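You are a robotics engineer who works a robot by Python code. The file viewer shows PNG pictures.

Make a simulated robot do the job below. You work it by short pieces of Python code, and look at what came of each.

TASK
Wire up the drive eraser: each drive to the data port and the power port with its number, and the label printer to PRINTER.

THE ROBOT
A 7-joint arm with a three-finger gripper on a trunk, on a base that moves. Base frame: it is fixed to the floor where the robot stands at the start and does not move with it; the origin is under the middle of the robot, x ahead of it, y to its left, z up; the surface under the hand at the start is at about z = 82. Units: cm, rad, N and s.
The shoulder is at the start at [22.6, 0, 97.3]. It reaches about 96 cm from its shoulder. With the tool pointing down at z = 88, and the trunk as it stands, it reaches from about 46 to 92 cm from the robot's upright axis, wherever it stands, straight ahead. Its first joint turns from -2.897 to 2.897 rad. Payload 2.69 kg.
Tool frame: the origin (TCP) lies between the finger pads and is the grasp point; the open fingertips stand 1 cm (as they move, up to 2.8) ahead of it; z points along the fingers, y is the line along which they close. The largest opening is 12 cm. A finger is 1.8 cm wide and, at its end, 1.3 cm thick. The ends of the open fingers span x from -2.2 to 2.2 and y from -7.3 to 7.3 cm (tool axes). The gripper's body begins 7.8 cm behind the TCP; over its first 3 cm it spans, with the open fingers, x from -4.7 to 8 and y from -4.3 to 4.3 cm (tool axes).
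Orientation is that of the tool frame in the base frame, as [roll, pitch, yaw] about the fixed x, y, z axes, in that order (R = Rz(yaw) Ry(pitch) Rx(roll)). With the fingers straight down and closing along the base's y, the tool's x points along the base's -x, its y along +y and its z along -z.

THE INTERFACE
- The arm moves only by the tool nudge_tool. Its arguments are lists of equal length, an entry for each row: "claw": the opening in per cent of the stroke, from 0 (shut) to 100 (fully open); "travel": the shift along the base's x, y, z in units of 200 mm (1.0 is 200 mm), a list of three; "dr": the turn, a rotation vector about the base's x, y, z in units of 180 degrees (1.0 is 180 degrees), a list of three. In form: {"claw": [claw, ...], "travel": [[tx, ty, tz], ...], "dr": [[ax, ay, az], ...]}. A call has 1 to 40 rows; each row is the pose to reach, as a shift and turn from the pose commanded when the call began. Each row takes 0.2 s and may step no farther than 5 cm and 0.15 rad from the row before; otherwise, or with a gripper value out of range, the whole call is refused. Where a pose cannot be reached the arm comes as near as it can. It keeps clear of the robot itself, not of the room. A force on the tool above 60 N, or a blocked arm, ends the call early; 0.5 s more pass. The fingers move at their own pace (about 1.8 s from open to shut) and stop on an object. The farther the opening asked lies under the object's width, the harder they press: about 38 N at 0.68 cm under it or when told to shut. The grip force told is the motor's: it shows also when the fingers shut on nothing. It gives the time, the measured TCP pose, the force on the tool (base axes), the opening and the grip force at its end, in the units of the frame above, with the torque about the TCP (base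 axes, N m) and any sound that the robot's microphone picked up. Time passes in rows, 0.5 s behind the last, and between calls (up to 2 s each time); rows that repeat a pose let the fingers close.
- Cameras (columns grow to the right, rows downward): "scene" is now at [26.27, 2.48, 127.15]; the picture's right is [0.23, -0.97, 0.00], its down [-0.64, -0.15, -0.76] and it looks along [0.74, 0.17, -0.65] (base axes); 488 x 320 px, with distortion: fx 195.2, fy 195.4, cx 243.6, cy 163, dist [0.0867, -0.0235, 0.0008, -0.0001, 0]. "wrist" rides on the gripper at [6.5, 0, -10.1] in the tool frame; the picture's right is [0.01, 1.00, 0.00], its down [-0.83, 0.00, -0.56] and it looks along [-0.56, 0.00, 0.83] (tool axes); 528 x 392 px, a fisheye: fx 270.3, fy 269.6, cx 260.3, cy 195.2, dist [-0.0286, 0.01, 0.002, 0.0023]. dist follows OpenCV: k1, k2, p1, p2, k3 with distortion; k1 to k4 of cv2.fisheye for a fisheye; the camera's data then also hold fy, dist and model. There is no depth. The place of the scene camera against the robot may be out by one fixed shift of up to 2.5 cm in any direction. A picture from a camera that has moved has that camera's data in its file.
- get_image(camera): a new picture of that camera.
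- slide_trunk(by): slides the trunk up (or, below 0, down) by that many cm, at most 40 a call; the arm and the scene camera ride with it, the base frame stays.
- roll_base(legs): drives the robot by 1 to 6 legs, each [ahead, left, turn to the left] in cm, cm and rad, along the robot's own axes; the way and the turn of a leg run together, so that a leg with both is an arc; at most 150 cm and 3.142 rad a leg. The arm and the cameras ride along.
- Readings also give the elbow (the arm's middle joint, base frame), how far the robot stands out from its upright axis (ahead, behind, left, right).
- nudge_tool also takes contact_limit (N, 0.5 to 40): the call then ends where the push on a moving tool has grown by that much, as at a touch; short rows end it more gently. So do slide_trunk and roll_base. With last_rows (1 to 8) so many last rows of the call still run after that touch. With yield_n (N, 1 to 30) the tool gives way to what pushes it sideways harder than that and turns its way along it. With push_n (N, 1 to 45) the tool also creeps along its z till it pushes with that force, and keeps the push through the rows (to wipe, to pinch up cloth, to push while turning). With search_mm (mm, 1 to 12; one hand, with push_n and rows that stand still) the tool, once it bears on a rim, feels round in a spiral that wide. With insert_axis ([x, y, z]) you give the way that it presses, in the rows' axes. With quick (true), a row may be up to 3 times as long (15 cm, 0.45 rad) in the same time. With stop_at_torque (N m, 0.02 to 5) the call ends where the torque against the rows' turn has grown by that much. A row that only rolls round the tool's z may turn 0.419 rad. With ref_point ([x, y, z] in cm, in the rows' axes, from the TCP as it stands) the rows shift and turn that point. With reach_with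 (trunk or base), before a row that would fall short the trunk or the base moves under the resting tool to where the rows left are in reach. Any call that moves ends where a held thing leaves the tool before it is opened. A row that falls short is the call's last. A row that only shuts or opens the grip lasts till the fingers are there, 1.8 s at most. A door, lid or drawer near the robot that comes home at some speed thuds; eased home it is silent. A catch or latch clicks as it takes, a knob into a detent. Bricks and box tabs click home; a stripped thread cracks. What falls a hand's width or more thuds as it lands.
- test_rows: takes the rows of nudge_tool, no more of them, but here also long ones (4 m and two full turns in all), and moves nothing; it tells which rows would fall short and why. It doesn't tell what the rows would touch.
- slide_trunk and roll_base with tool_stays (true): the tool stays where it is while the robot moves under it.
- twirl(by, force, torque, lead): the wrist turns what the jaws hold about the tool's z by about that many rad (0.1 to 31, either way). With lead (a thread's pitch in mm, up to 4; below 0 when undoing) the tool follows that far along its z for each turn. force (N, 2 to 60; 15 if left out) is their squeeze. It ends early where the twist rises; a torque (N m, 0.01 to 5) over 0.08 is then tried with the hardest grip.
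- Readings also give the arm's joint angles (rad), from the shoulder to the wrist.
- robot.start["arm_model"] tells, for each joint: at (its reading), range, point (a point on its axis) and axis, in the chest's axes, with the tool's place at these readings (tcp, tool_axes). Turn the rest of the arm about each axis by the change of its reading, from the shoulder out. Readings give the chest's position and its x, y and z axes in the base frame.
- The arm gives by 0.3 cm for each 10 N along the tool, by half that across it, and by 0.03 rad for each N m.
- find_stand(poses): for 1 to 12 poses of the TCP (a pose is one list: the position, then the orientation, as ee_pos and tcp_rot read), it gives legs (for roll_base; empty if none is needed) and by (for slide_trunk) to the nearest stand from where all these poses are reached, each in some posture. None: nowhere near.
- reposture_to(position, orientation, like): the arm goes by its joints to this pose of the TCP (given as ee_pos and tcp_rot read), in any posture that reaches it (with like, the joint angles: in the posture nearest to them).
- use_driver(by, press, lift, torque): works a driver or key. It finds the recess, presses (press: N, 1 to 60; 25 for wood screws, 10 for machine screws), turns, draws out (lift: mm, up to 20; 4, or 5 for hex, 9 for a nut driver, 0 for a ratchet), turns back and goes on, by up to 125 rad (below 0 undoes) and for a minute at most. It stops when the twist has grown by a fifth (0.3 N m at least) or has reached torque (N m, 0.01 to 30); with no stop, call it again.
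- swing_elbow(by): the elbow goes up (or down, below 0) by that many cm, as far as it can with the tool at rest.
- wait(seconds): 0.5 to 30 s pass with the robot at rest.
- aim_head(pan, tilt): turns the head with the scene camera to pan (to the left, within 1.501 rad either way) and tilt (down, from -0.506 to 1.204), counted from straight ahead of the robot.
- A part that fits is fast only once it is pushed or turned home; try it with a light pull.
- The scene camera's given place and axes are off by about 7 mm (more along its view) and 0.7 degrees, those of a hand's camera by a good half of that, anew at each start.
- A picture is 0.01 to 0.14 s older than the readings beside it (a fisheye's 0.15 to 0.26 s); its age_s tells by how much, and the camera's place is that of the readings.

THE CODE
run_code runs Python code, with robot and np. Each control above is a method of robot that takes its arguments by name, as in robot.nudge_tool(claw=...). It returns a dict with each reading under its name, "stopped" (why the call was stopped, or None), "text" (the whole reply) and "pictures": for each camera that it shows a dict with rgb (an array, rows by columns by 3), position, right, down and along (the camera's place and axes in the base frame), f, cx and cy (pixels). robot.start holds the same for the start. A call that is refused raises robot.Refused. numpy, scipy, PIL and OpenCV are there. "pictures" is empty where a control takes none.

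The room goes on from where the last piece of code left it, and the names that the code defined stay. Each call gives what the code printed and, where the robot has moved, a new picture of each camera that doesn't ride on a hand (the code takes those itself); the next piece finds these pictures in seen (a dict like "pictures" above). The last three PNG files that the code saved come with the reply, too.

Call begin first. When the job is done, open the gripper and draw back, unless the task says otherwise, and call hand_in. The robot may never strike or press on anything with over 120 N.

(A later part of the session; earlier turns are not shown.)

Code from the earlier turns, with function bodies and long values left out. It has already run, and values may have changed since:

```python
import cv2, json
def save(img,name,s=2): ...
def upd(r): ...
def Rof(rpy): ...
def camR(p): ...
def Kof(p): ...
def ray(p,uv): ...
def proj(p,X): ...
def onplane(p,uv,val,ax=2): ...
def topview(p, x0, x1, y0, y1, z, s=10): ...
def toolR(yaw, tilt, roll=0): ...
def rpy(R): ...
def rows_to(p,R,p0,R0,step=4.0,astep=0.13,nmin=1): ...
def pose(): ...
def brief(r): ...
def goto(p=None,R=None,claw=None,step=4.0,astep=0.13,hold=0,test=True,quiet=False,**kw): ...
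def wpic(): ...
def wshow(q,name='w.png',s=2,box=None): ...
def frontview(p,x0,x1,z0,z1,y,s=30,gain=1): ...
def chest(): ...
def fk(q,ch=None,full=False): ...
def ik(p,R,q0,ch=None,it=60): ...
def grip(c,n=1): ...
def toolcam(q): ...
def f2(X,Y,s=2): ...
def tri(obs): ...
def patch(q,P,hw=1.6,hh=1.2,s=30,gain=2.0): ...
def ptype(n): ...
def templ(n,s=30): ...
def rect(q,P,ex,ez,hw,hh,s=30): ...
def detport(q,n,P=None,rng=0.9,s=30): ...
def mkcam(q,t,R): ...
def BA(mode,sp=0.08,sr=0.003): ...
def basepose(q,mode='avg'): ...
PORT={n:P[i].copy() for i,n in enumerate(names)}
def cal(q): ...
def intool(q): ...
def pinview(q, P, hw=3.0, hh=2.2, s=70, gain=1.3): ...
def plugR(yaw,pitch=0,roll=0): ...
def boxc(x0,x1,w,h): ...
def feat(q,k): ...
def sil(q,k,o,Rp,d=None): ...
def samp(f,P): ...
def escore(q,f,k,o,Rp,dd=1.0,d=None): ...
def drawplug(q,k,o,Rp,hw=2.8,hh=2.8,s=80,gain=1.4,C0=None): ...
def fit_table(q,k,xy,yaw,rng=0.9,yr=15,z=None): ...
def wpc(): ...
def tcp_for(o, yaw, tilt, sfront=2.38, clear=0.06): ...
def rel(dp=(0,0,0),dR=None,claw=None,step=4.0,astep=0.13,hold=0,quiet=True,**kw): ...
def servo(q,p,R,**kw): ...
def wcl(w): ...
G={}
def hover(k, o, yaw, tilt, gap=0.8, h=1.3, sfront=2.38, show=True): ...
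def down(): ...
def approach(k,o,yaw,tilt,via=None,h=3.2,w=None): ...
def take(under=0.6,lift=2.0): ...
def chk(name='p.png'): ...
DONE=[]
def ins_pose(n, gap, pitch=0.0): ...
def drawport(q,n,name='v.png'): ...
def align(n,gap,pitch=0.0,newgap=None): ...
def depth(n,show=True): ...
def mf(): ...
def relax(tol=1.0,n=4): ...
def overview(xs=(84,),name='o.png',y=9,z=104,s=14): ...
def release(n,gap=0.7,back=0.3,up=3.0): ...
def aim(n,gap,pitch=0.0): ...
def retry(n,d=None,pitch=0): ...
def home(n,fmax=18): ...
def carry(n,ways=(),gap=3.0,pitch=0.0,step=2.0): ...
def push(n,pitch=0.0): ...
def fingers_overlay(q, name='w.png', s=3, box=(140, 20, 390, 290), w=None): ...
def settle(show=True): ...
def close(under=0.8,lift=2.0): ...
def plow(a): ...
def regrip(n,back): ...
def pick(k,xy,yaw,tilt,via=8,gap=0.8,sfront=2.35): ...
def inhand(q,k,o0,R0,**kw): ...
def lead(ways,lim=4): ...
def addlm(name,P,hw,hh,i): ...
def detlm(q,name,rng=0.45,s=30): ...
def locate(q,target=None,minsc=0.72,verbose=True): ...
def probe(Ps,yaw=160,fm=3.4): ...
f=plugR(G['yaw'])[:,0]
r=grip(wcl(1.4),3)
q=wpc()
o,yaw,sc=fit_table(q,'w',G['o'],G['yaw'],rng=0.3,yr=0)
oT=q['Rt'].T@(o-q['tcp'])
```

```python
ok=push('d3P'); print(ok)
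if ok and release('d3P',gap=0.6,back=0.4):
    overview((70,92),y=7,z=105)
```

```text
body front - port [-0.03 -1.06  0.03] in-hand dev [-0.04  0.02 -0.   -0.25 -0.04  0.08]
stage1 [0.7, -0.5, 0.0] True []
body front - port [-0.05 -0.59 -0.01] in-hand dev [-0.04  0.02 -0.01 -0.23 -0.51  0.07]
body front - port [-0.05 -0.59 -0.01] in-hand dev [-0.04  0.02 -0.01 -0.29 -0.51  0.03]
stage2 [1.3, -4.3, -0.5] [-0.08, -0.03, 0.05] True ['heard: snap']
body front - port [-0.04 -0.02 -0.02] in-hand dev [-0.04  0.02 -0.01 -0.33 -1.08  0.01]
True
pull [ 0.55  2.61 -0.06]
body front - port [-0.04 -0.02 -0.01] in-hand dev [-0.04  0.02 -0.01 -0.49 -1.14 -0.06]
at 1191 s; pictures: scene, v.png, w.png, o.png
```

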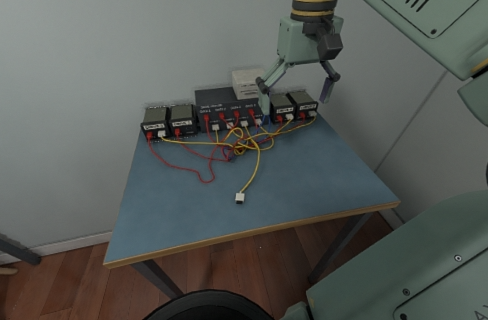

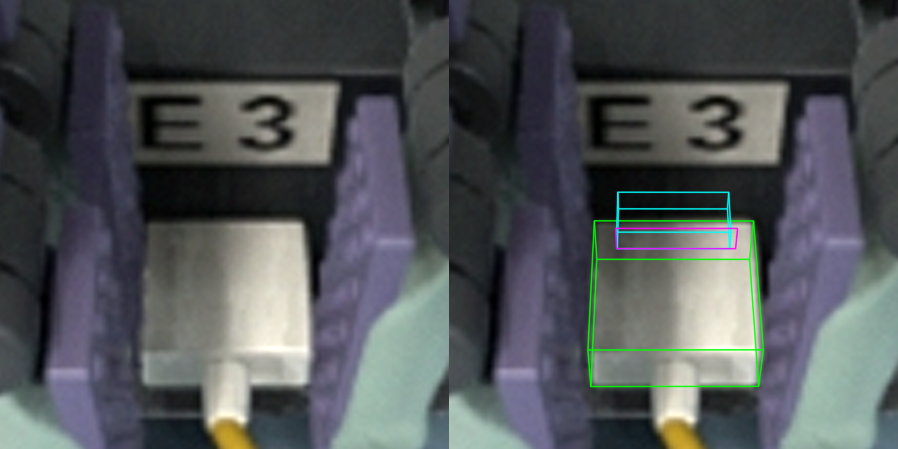

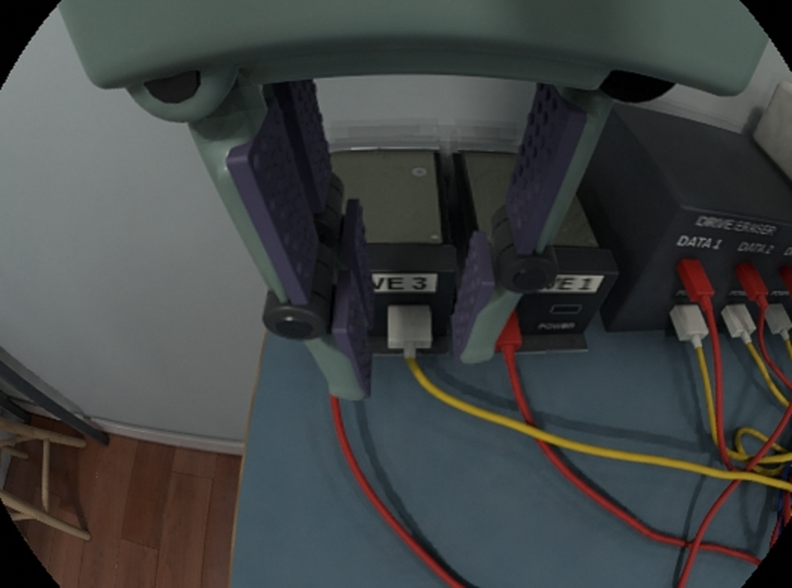

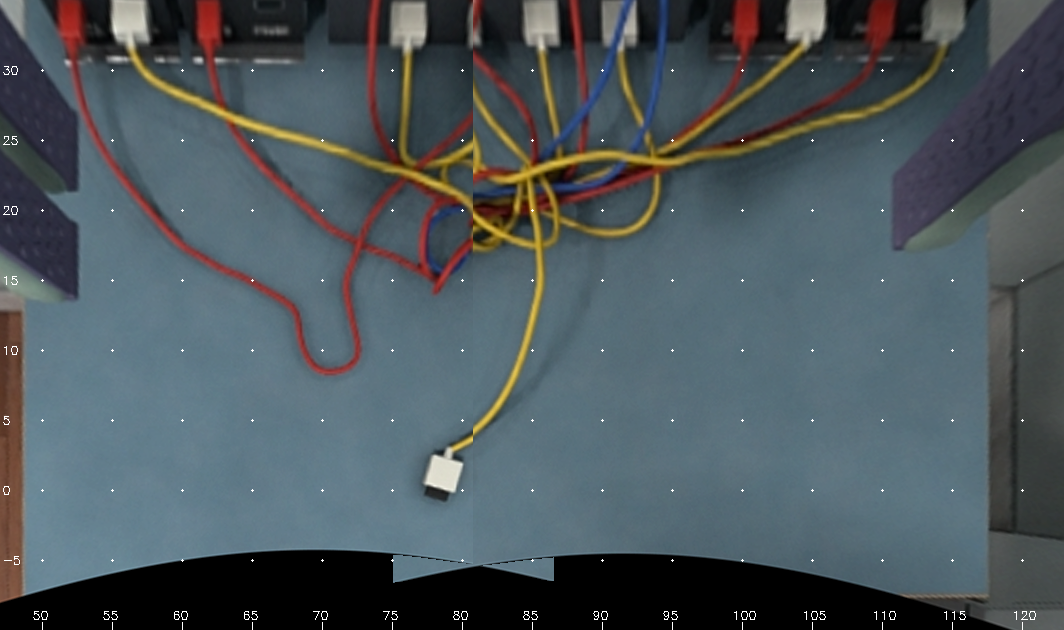

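```python
goto([80,6,102],toolR(170,4),claw=40,quiet=True)
pick('w',(78.4,0.3),255,4,via=12,gap=0.8,sfront=2.35)
```

```text
q [1.405, 1.808, -1.285, 2.222, 1.995, -1.674, -2.011] elbow [104.64, -21.27, 107.63]
fit [78.26  0.24 82.42] 253.3 0.85
fit [78.16  0.09 82.42] 256.1 0.73 corr [-0.19  0.01  0.11]
at 1200 s; pictures: scene, p0.png, p.png, w.png
```

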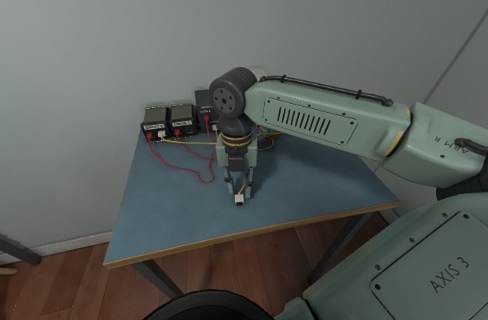

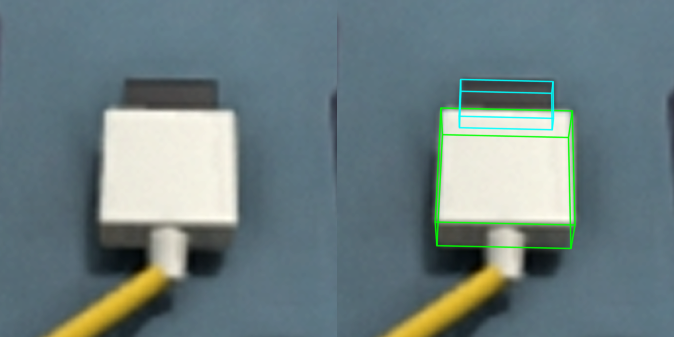

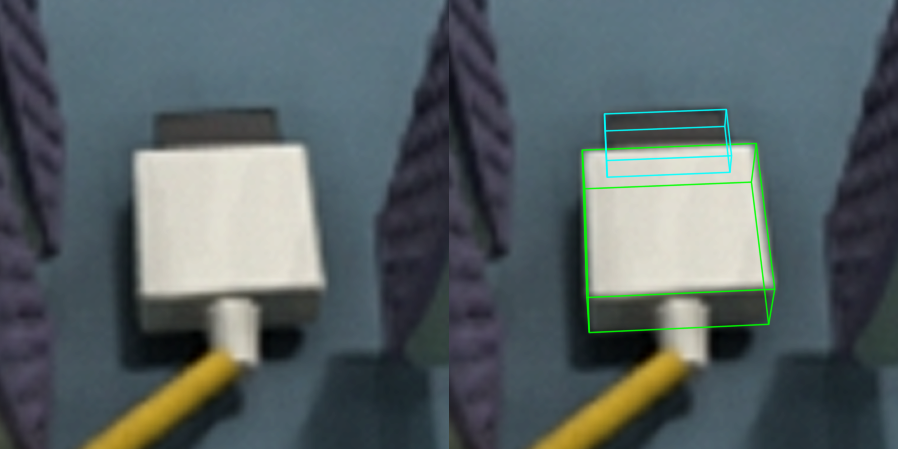

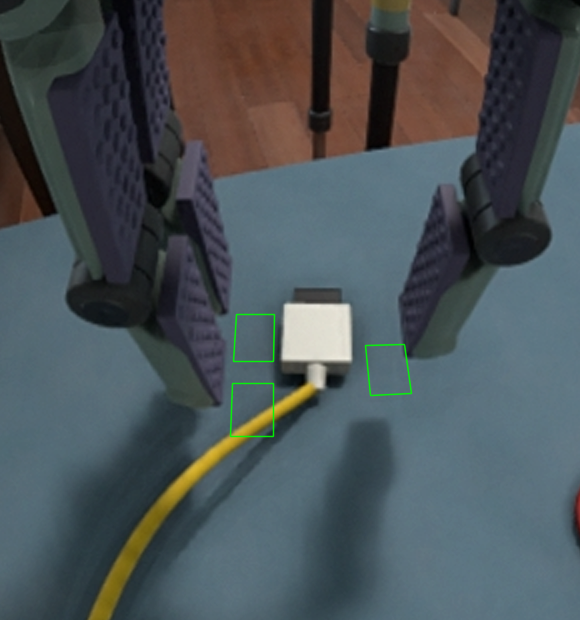

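```python
f=plugR(G['yaw'])[:,0]; rel(1.3*f,hold=1)
if down():
    r=grip(wcl(1.5),3); print(r['gripper_width'],r['finger_force'])
    rel([0,0,1.5],step=0.5)
    lead([(74,2,86.5,215),(72,3,86,210)],lim=3)
    r=rel([0,0,-1.5],step=0.1,contact_limit=2); print(r['ee_pos'],bool(r['stopped']))
    grip(wcl(3.4),2); rel([0,0,3],step=1)
    pick('w',(70.9,2.4),210,4,via=None,gap=0.8,sfront=2.35)
```

```text
touch z-target -0.1 [0.1, 0.1, -0.2] True
2.18 37.2
way [74.07, 2.03, 86.59] F [-0.4, 0.0, 0.0] w 2.23 []
way [71.95, 2.94, 86.0] F [0.5, -0.2, -1.4] w 2.23 []
[72.03, 2.93, 85.04] True
q [1.292, 1.873, -1.321, 2.243, 2.03, -1.539, -1.115] elbow [102.95, -17.96, 110.2]
fit [70.5   2.04 82.42] 214.6 0.78
fit [70.47  2.14 82.42] 214.0 0.76 corr [ 0.16 -0.01  0.  ]
at 1218 s; pictures: scene, p0.png, p.png, w.png
```

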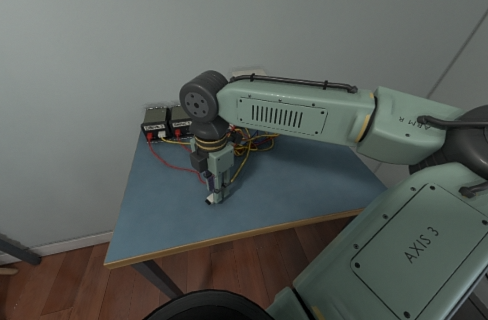

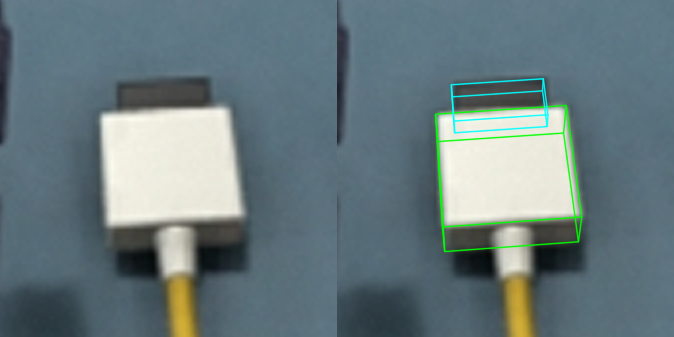

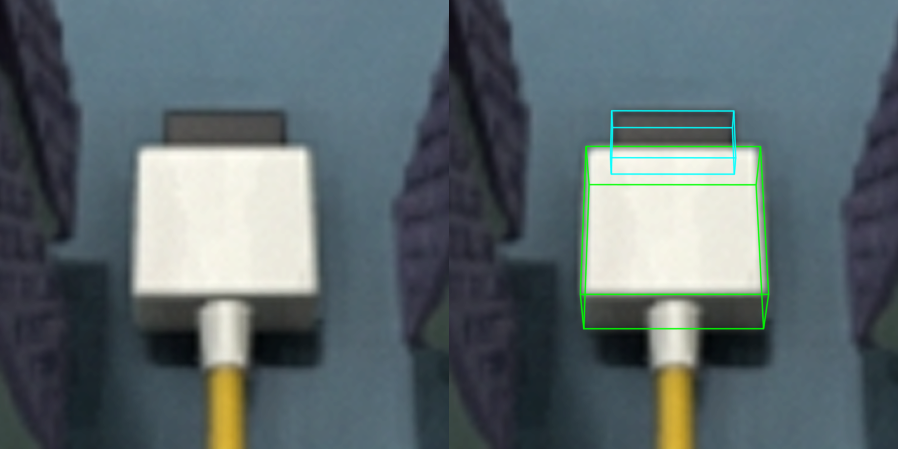

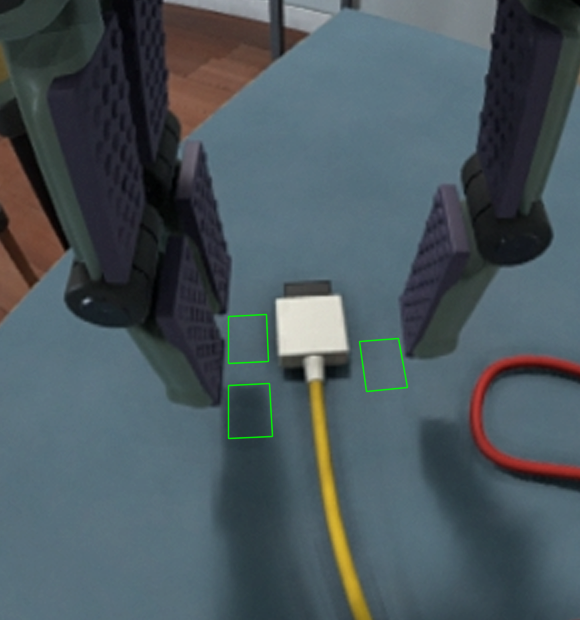

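```python
take(under=0.8,lift=4)
if lead([(70,10,95,190),(67,19,95,145),(66.3,26.8,93,90),(66.3,27.0,88.2,90)],lim=3):
    print(mf()); carry('d1P',gap=1.6); print(mf())
wshow(wpc(),s=1.5)
```

```text
touch z-target -0.07 [0.0, 0.5, -0.7] True
last corr [-0.08  0.07  0.  ] oT [-2.36  0.01  2.74]
w 2.19 ff 37.0 F [0.0, 0.4, -0.5]
in hand [-2.3  -0.03  2.73] dev [-0.06  0.03 -0.   -1.91  0.18  0.12] score 0.52
way [69.86, 9.89, 95.17] F [0.0, -0.5, -1.2] w 2.19 []
way [67.19, 18.97, 94.94] F [-0.5, 0.6, -1.0] w 2.19 []
way [66.2, 26.85, 92.98] F [0.5, -1.0, -0.4] w 2.19 []
way [66.35, 26.93, 88.15] F [0.5, -0.2, 0.0] w 2.19 []
[ 0.11 -0.45  0.15]
F [0.6, -0.4, -0.1] w 2.19 q [0.686, 1.857, -1.564, 1.485, 1.81, -1.552, 0.778]
marks [('d1P', 0.66), ('L30', 0.95), ('L31', 0.97), ('L32', 0.93), ('L12', 0.93), ('TD2', 0.97)] shift [ 0.08 -0.05 -0.1 ] res px 0.32
in-hand dev [-0.05  0.03 -0.   -1.06  0.2  -0.24] 0.52 | corr [-0.11  0.1  -0.05] rot [ 0.05 -0.09 -0.42]
aim [-0.04 -0.02  0.04]
[ 0.61 -0.58  0.36]
at 1244 s; pictures: scene, p.png, v.png, w.png
```

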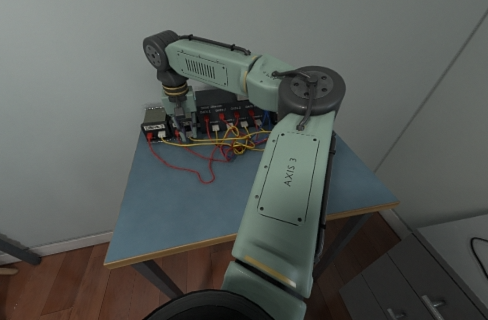

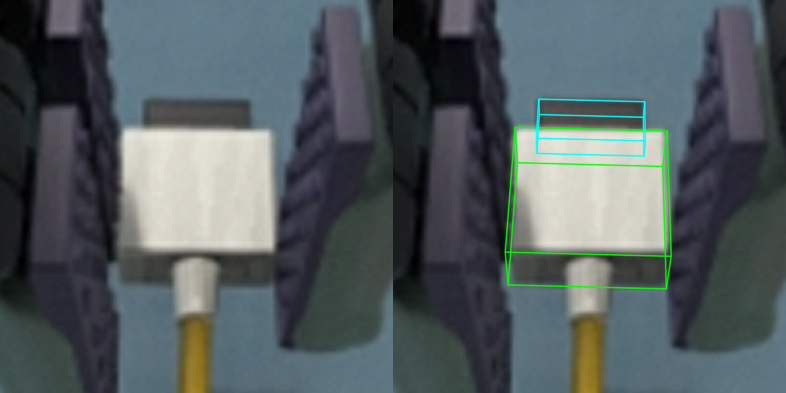

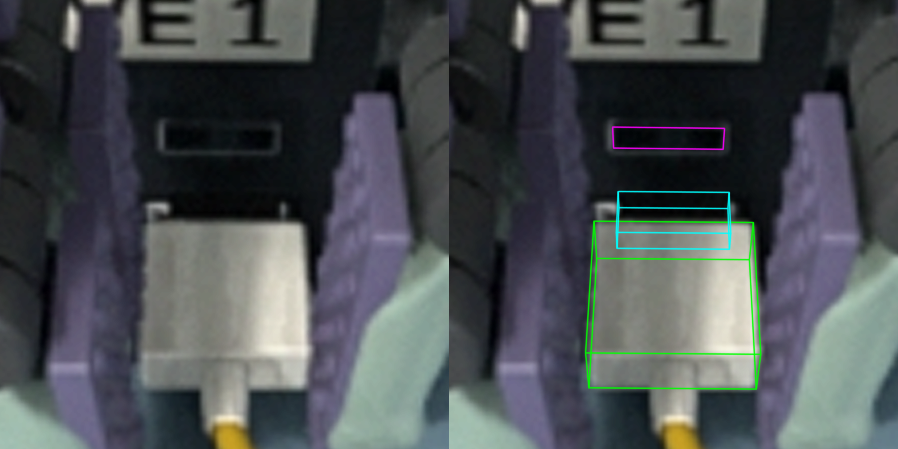

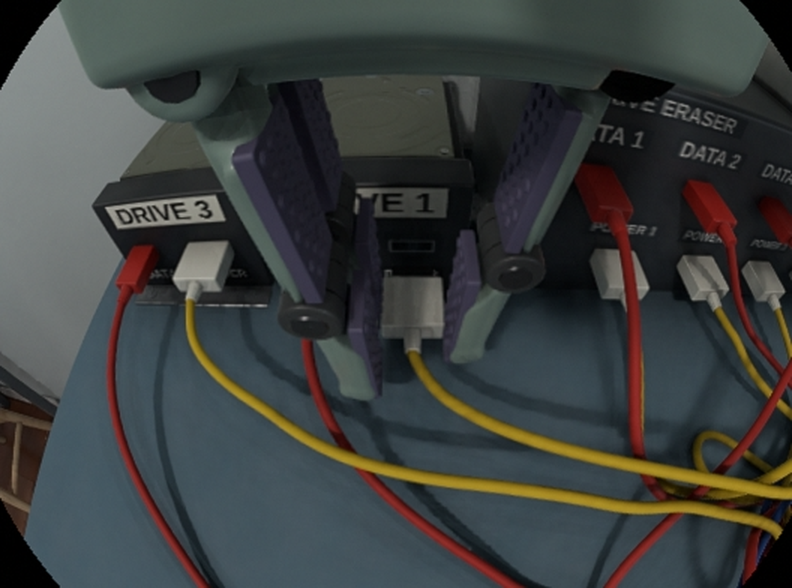

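```python
ok=push('d1P'); print(ok)
if ok: print(release('d1P',gap=0.6,back=0.4), len(set(DONE)))
```

```text
body front - port [ 0.03 -1.06 -0.  ] in-hand dev [-0.05  0.03 -0.   -0.67  0.36 -0.07]
stage1 [1.1, -1.1, 2.5] True []
body front - port [ 0.01 -0.52  0.  ] in-hand dev [-0.05  0.03 -0.   -1.04  0.07 -0.23]
body front - port [ 0.   -0.53  0.01] in-hand dev [-0.05  0.02 -0.   -0.83  0.21 -0.14]
stage2 [0.4, -4.3, 2.1] [-0.05, 0.01, -0.02] True ['heard: snap']
body front - port [ 0.01  0.02 -0.02] in-hand dev [-0.05  0.02 -0.01 -1.32 -0.28 -0.25]
True
pull [ 0.53  3.34 -0.29]
body front - port [-0.    0.02 -0.02] in-hand dev [-0.05  0.02 -0.01 -0.95 -0.33 -0.28]
True 18
at 1263 s; pictures: scene, v.png, w.png
```

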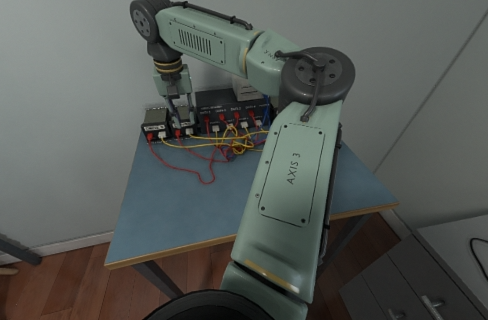

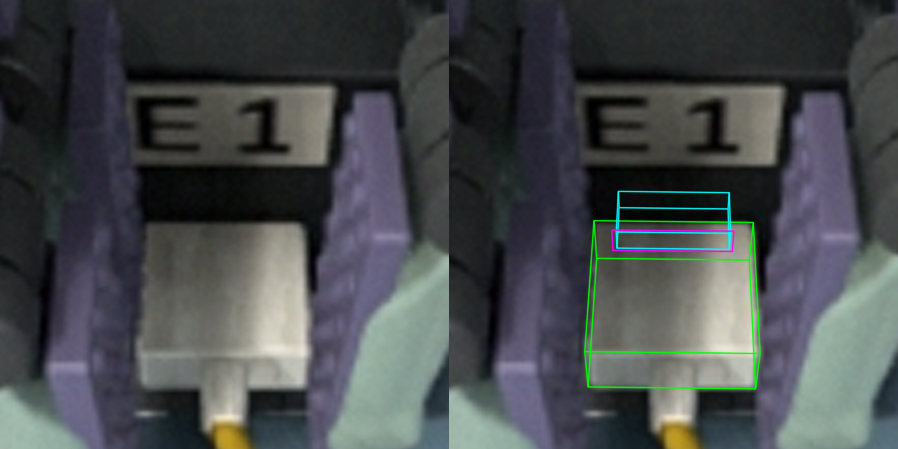

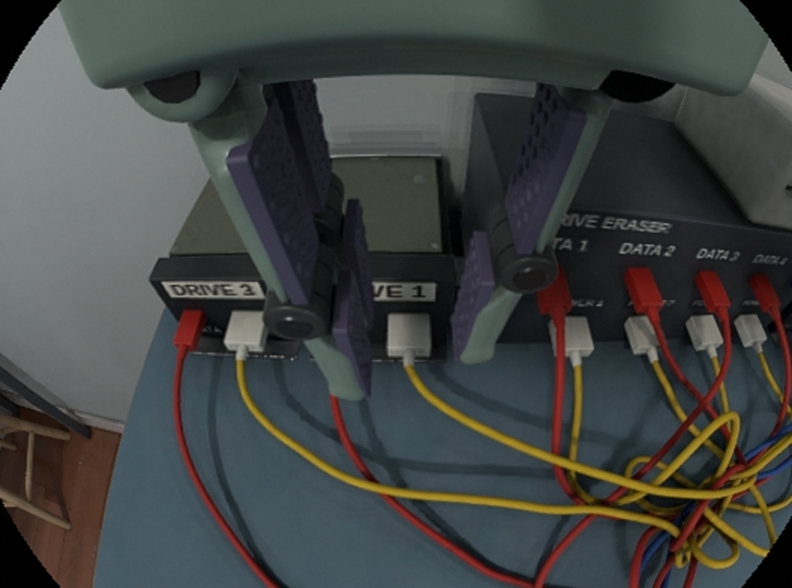

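```python
goto([66,24,100],toolR(90,0),claw=100,quiet=True); grip(100,2)
KIND={'D':'r','P':'w','U':'b'}
tiles=[]; 
for P,ns in [((55.5,27,94),['d3D','d3P']),((64.5,27,94),['d1D','d1P']),((75.5,26,96),['D1','P1','D2']),((82.5,26,97),['P2','D3','P3']),((89.5,25,101),['D4','P4']),((95,25,101),['PR','LP']),((103,26,99),['d4D','d4P']),((109,25,95),['d2D','d2P'])]:
    if P[0]>88 and P[0]<104: goto([pose()[0][0],24,102],quiet=True); goto([P[0],24,102],quiet=True)
    goto(P,toolR(90,3),hold=3,quiet=True); c,mk=locate(wpc(),verbose=False)
    for n in ns:
        k=KIND[ptype(n)]; o,yaw,sc=fit_table(c,k,PORT[n][:2],90,rng=0.3,yr=0,z=PORT[n][2])
        print(n,'offset',(o-PORT[n])[:2],'yaw',round(yaw,1),'score',round(sc,2),len(mk))
        t=drawplug(c,k,PORT[n],plugR(90),1.7,2.2,50,1.9); t=t.copy(); cv2.putText(t,n,(3,14),0,0.5,(255,255,0)); tiles.append(t)
save(np.vstack([np.hstack(tiles[i:i+3]) for i in range(0,18,3)]),'chk.png',1.2)
```

```text
no landmarks seen
d3D offset [-0.16  0.02] yaw 90.4 score 0.64 0
d3P offset [-0.19  0.05] yaw 89.8 score 0.91 0
d1D offset [-0.01 -0.04] yaw 91.2 score 0.69 1
d1P offset [0.01 0.01] yaw 90.5 score 0.96 1
D1 offset [ 0.03 -0.07] yaw 89.7 score 0.54 1
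P1 offset [-0.01 -0.07] yaw 90.5 score 0.77 1
D2 offset [ 0.04 -0.02] yaw 90.4 score 0.68 1
no landmarks seen
P2 offset [-0.02 -0.03] yaw 92.7 score 0.54 0
D3 offset [ 0.06 -0.01] yaw 89.6 score 0.65 0
P3 offset [ 0.06 -0.05] yaw 92.0 score 0.73 0
no landmarks seen
D4 offset [-0.06 -0.03] yaw 91.5 score 0.52 0
P4 offset [-0.1  -0.02] yaw 93.3 score 0.7 0
no landmarks seen
PR offset [-0.02 -0.02] yaw 89.9 score 0.48 0
LP offset [-0.09 -0.11] yaw 92.7 score 0.23 0
no landmarks seen
d4D offset [-0.02  0.03] yaw 89.3 score 0.6 0
d4P offset [0.01 0.09] yaw 89.7 score 0.9 0
no landmarks seen
d2D offset [ 0.03 -0.08] yaw 82.7 score 0.44 0
d2P offset [0.12 0.02] yaw 89.9 score 0.81 0
at 1279 s; pictures: scene, chk.png
```

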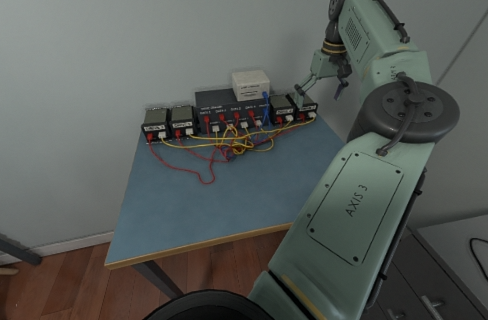

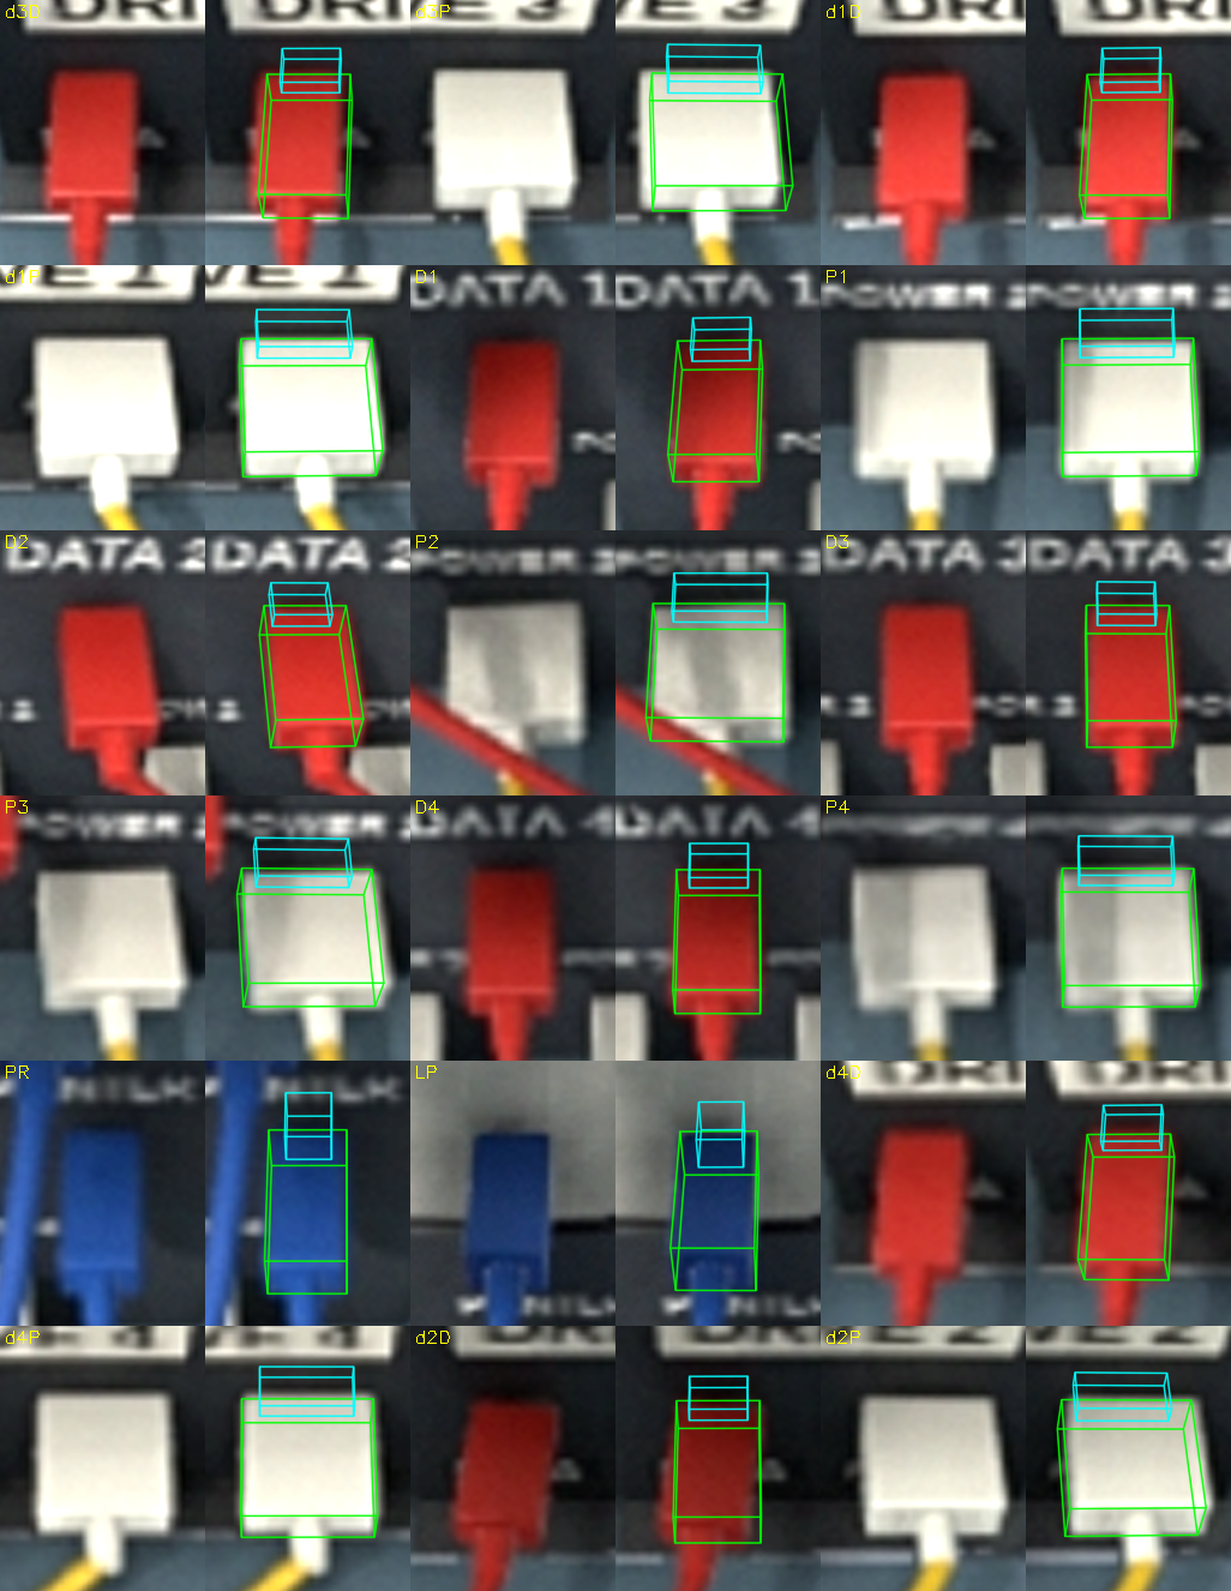

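```python
goto([108.4,27.5,92.5],toolR(90,4),claw=45,hold=3,quiet=True); c,mk=locate(wpc())
o,yaw,sc=fit_table(c,'r',PORT['d2D'][:2],86,rng=0.3,yr=7.5,z=PORT['d2D'][2]); print(o-PORT['d2D'],yaw,sc)
save(drawplug(c,'r',PORT['d2D'],plugR(90),2.6,2.6,90,2.2),'p.png',1)
goto([100,20,98],toolR(90,4),claw=100,hold=3,quiet=True); grip(100,2); wshow(wpc(),s=2)
```

```text
marks [('L20', 0.96), ('L21', 0.96), ('L22', 0.82)] shift [0.05 0.03 0.03] res px 0.13
[-0.07 -0.12  0.  ] 83.25407527163765 0.4330229300918784
at 1283 s; pictures: scene, p.png, w.png
```

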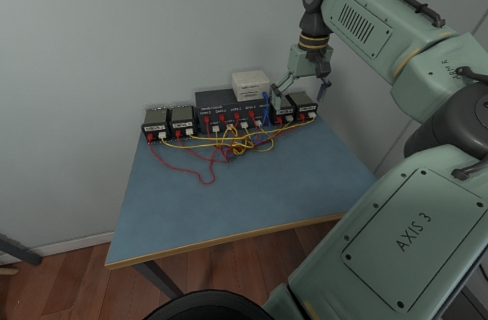

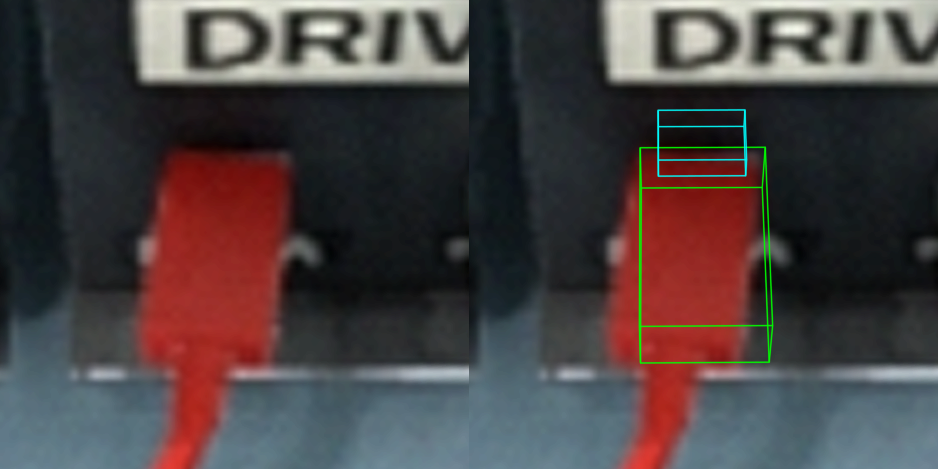

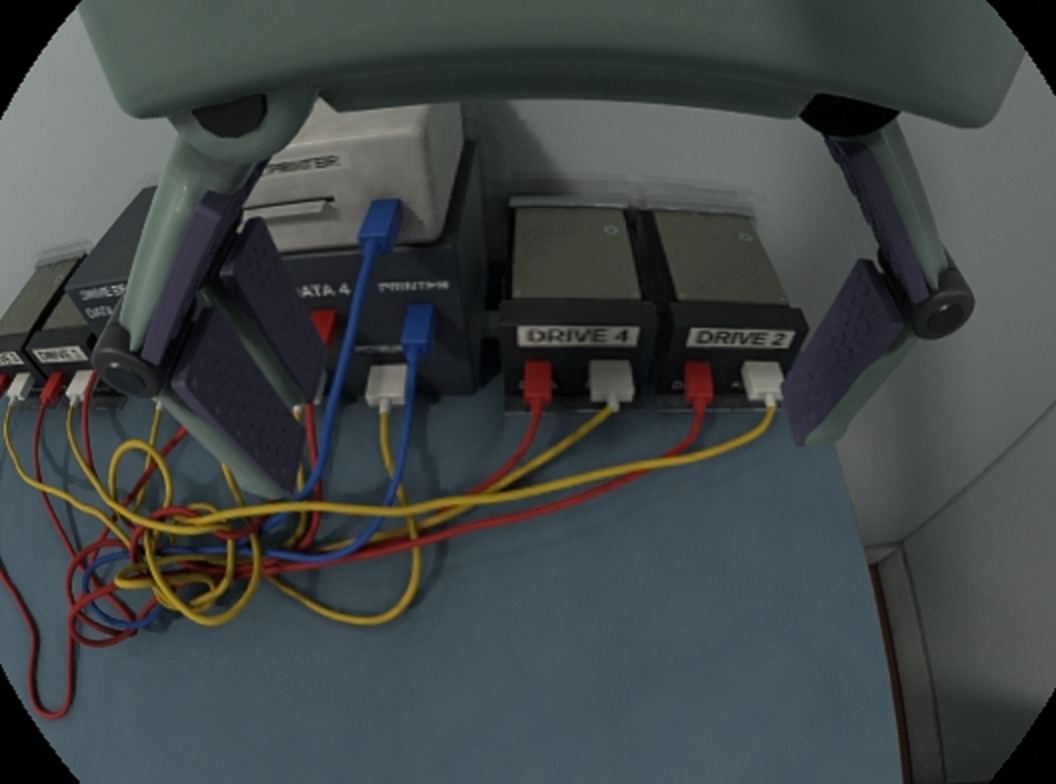

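```python
r=upd(robot.roll_base(legs=[[4,0,0]])); print(r['robot x, y, heading'])
n='d2D'; R=toolR(90,4); oT=np.array([-2.42,0,2.7]); p=PORT[n]-R@oT
G.update(k='r',tilt=4,oT0=oT,RT0=toolR(0,4).T@plugR(0))
goto(p+[0,-0.5,6],R,claw=wcl(2.3),quiet=True); grip(wcl(2.3),2)
goto(p+[0,-0.3,2.0],R,hold=3,quiet=True,step=1,contact_limit=3)
c,mk=locate(wpc()); servo(c,p+[-0.1,-0.05,1.5],R,hold=2)
c,mk=locate(wpc()); r=servo(c,p+[-0.1,0,0],R,step=0.15,hold=2,contact_limit=3); brief(r)
c,mk=locate(wpc()); print(c['tcp']-p)
save(drawplug(c,'r',PORT[n],plugR(90),2.8,2.8,80,2.0),'p.png',1)
```

```text
[70.52, -49.27, 1.565]
marks [('L40', 0.9), ('L41', 0.95), ('L20', 0.93), ('TPR', 0.98)] shift [ 0.03 -0.05  0.02] res px 0.12
marks [('L40', 0.95), ('L41', 0.97), ('L20', 0.96), ('TPR', 0.96)] shift [ 0.01 -0.05 -0.08] res px 0.19
t 1291.2 p [108.32  29.62  87.29] rpy [-3.136, 0.073, -1.566] F [0.8, -1.3, 0.5] M [-0.01, 0.05, 0.03] w 2.24 ff 0.0 stop: None
   >> ['mean force: [0.18, 0.18, 0.04]', "joints allow a turn about the tool's z of: [3.142, -2.793]"]
marks [('L40', 0.94), ('L41', 0.95), ('L20', 0.88), ('TPR', 0.96)] shift [0.05 0.01 0.04] res px 0.09
[-0.23  0.14 -0.02]
at 1291 s; pictures: scene, p.png
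```

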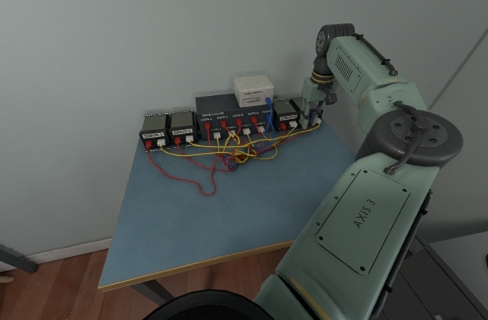

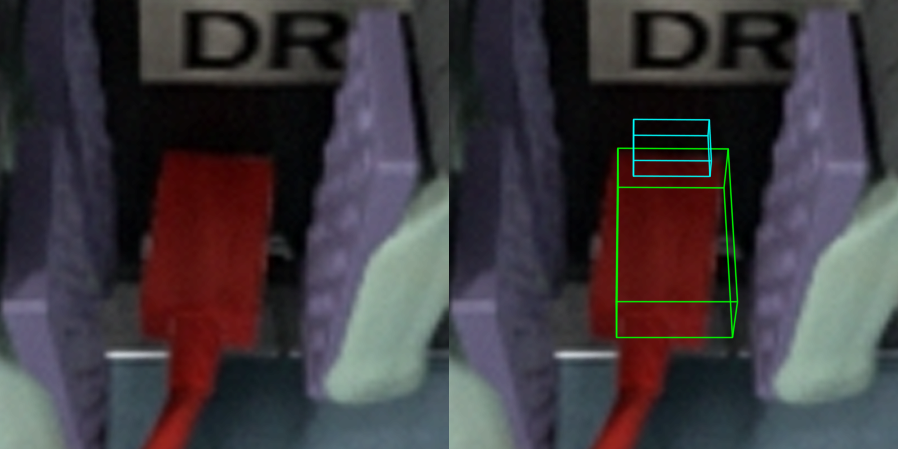

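```python
rel([0.2,-0.3,0.0],hold=2); c,mk=locate(wpc(),verbose=False); print(c['tcp']-p)
r=grip(wcl(0.7),3); brief(r); d=depth(n,False)
r=rel([-d[0],0.8,0],step=0.06,contact_limit=16,quiet=False); d=depth(n)
q=G['c']=locate(wpc(),verbose=False)[0]; print('plug yaw',np.degrees(np.arctan2(*(q['Rt']@G['RT'])[[1,0],0])))
print(release(n,gap=0.7,back=0.4))
goto([108.4,27.5,92.5],toolR(90,4),claw=45,hold=3,quiet=True); upd(robot.wait(seconds=10)); c,mk=locate(wpc())
o,yaw,sc=fit_table(c,'r',PORT['d2D'][:2],88,rng=0.3,yr=7.5,z=PORT['d2D'][2]); print(o-PORT['d2D'],yaw,sc)
save(drawplug(c,'r',PORT['d2D'],plugR(90),2.6,2.6,90,2.2),'p.png',1)
```

```text
[-0.05 -0.12  0.03]
t 1293.3 p [108.49  29.37  87.42] rpy [3.14, 0.07, -1.572] F [-2.3, 0.3, 0.2] M [-0.03, 0.04, 0.03] w 1.45 ff 37.8 stop: None
   >> ['mean force: [-1.34, 0.66, -0.13]', "joints allow a turn about the tool's z of: [3.142, -2.793]"]
body front - port [-0.02 -0.08 -0.04] in-hand dev [ 0.02  0.01 -0.   -2.   -0.1  -0.02]
t 1296.8 p [108.39  29.45  87.48] rpy [3.141, 0.06, -1.569] F [-2.2, -3.9, 0.7] M [-0.04, 0.03, 0.04] w 1.41 ff 38.1 stop: stopped in row 14: the force on the tool changed by as much as was asked; the commanded pose now lies on the row's line, as far along as the tool got
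   >> ["joints allow a turn about the tool's z of: [3.142, -2.793]", "stopped in row 14: the force on the tool changed by as much as was asked; the commanded pose now lies on the row's line, as far along as the tool got"]
body front - port [ 0.02 -0.01 -0.03] in-hand dev [ 0.01  0.01 -0.   -1.67  0.14  0.  ]
plug yaw 88.43075951279393
pull [1.19 2.93 0.04]
body front - port [ 0.01 -0.01 -0.02] in-hand dev [ 0.02  0.01 -0.   -1.24  0.04  0.05]
t 1304.6 p [108.42  29.07  89.18] rpy [-3.139, 0.078, -1.571] F [-0.1, 3.2, -0.7] M [0.06, -0.01, -0.04] w 2.08 ff 0.1 stop: stopped in row 5: the force on the tool changed by as much as was asked; the commanded pose now lies on the row's line, as far along as the tool got
   >> ["joints allow a turn about the tool's z of: [3.142, -2.793]", "stopped in row 5: the force on the tool changed by as much as was asked; the commanded pose now lies on the row's line, as far along as the tool got"]
False
marks [('L20', 0.95), ('L21', 0.94)] shift [-0.    0.01  0.01] res px 0.1
[0.6  0.35 0.  ] 88.63072466099167 0.00810993517816111
at 1316 s; pictures: scene, v.png, p.png
```

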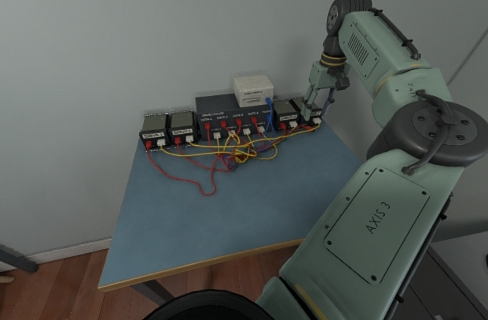

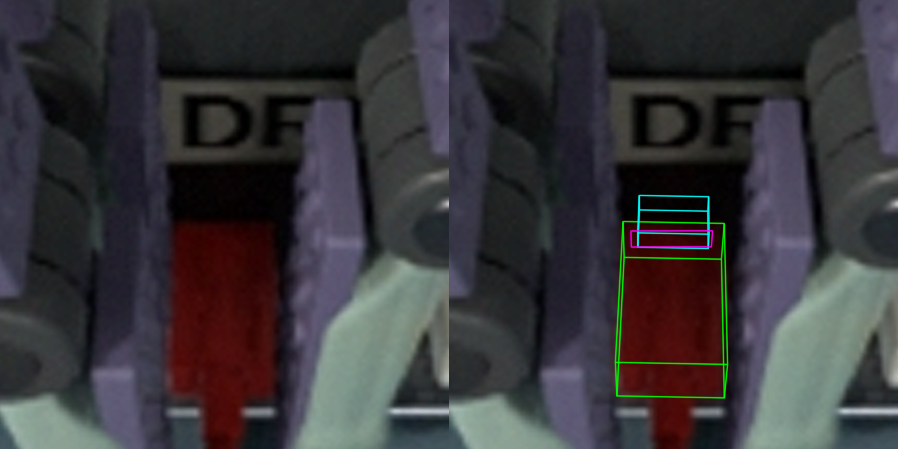

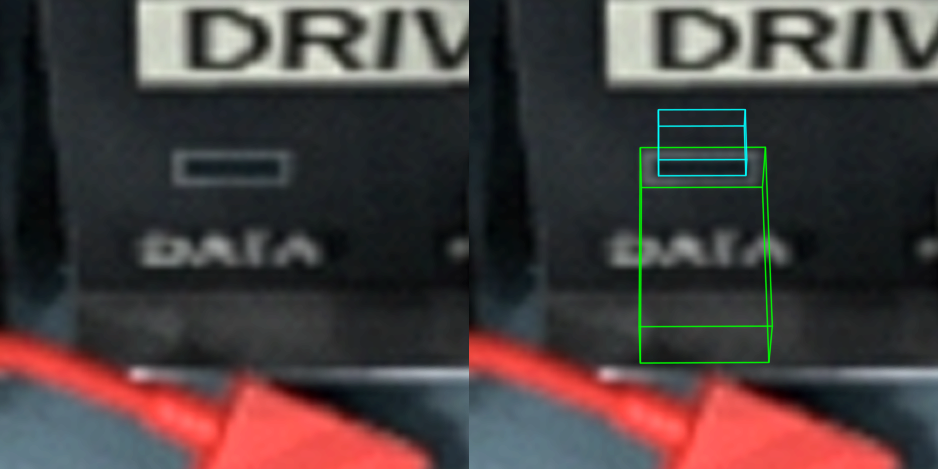

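```python
DONE[:]=[n for n in DONE if n!='d2D']
print(mf()); wshow(wpc(),'w1.png',s=2)
r=goto([108.4,25,96],claw=100,quiet=True,contact_limit=2.5,step=0.7); print(r['stopped']); grip(100,2); rel(hold=1); wshow(wpc(),'w2.png',s=2)
```

```text
[0.24 0.32 0.24]
None
at 1319 s; pictures: scene, w1.png, w2.png
```

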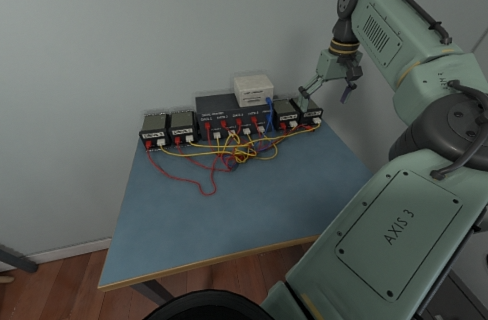

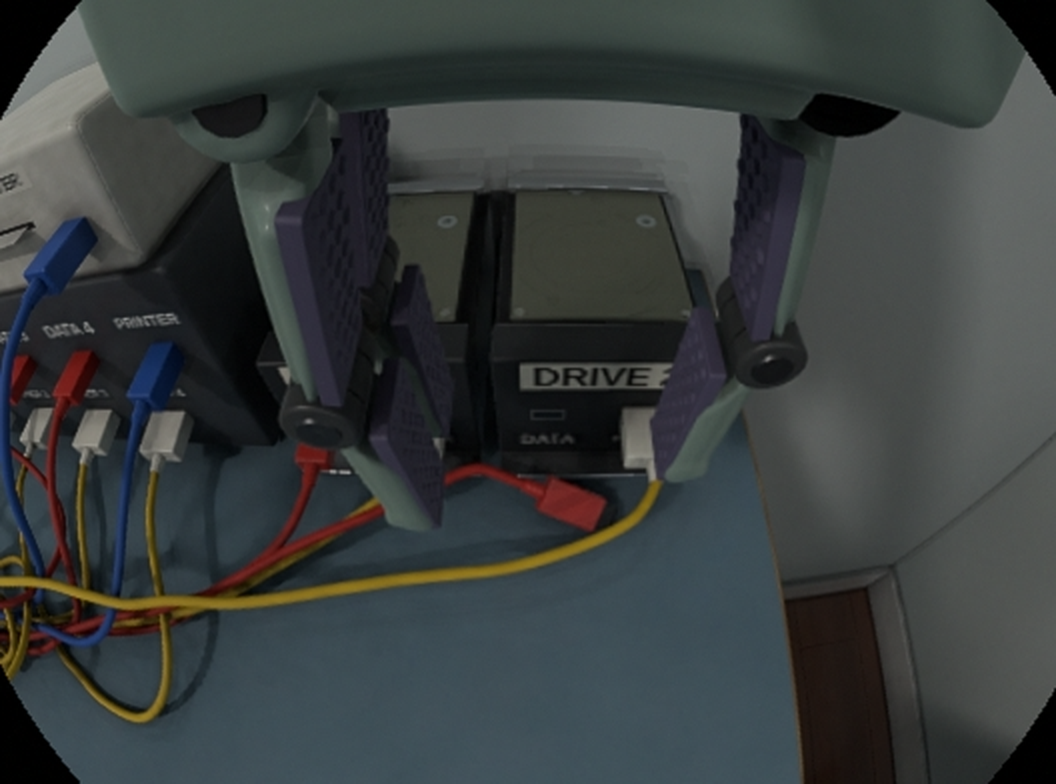

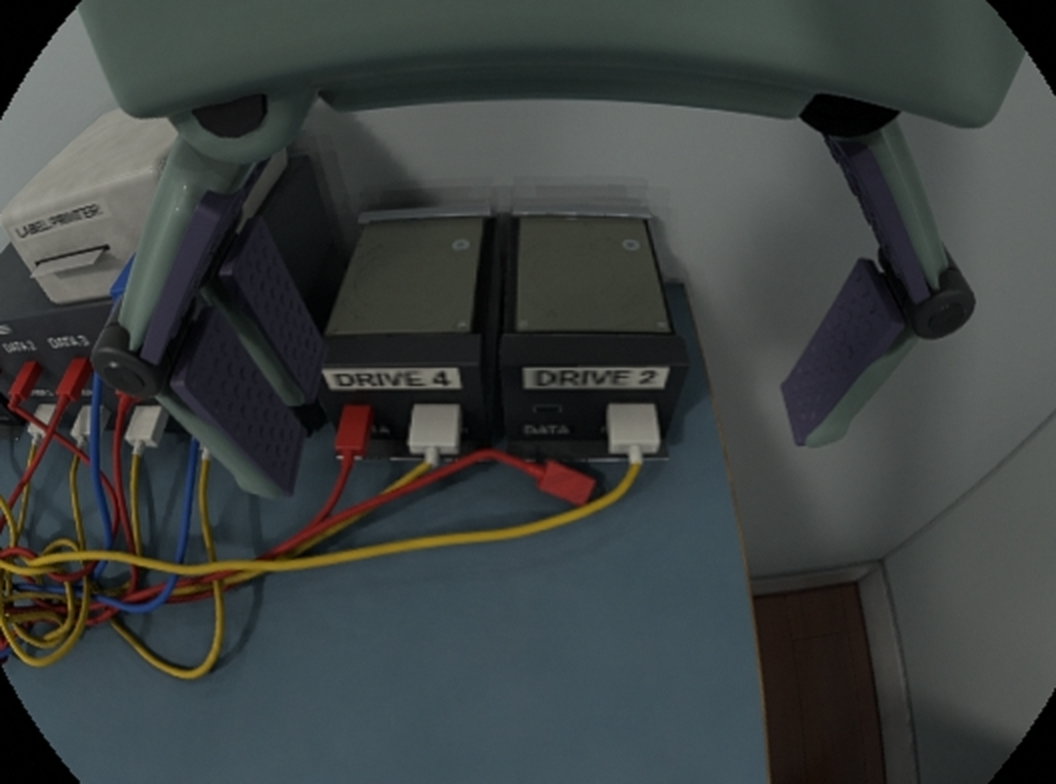

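```python
VV=[]
for P,yw,tl in [((108,27,92.5),90,25),((108.5,27,93),135,10),((108,27,94),90,-8)]:
    r=goto(P,toolR(yw,tl),hold=3,quiet=True,contact_limit=3,step=1); assert not r['stopped']
    c,mk=locate(wpc(),verbose=False); VV.append(c); print(len(mk))
PVW=[pinview(c,[107.5,28.8,83.3],5,3.2,55,1.8) for c in VV]
save(np.vstack([v[0] for v in PVW]),'p.png',1)
```

```text
5
4
no landmarks seen
0
at 1326 s; pictures: scene, p.png
```

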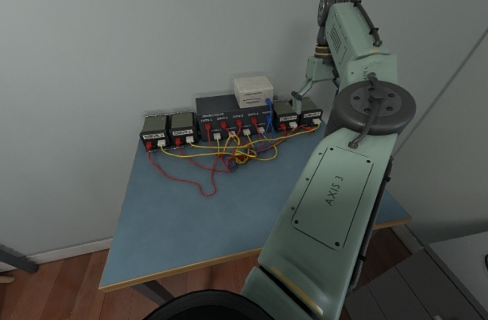

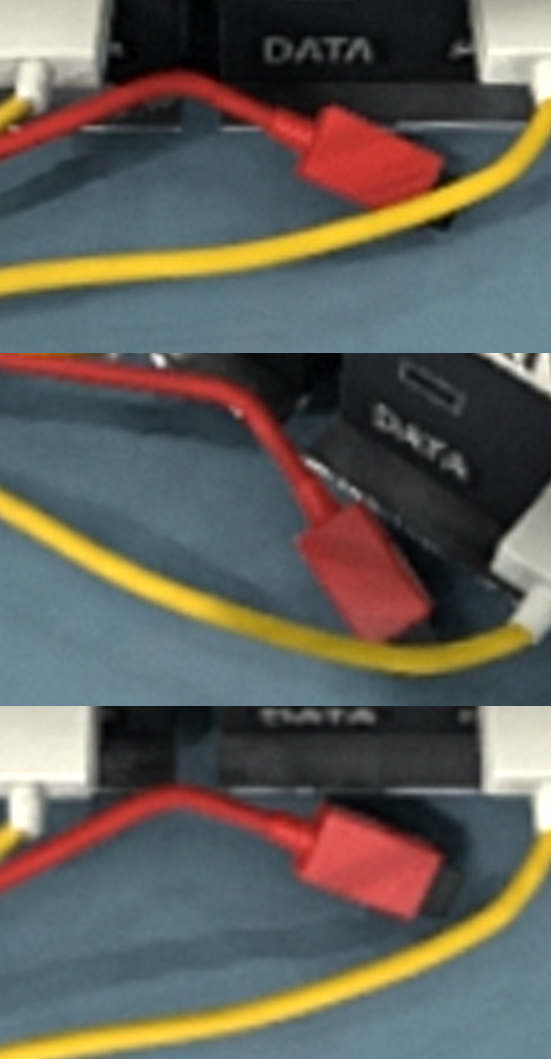

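```python
def T3(*uv): return tri([(VV[i],PVW[i][2]((u[0],u[1]-353*i))) for i,u in enumerate(uv) if u])
RF=T3((330,104),(357,503),(328,802)); FF=T3((445,157),(432,608),(443,852)); RN=T3((297,172),(299,540),(297,876)); FN=T3(None,(370,643),(415,919))
print('rear-far',RF,'front-far',FF,'rear-near',RN,'front-near',FN)
print('kink',T3((180,83),(228,395),(178,797)),'boot end',T3((272,120),(305,487),(270,825)))
print('yellow',T3((0,280),None,(0,1050)),T3((275,248),None,(275,1005)),T3((440,205),None,(440,945)))
print('red left',T3((0,145),None,(0,875)))
```

```text
rear-far [108.48  30.06  83.81] front-far [110.62  29.41  83.11] rear-near [107.91  28.97  83.16] front-near [110.09  28.26  82.82]
kink [105.79  29.72  84.91] boot end [107.44  29.75  83.66]
yellow [103.26  25.43  85.2 ] [107.5   26.22  84.87] [110.26  27.34  84.43]
red left [102.79  28.54  84.54]
at 1326 s; pictures: none, as the robot has not moved
```

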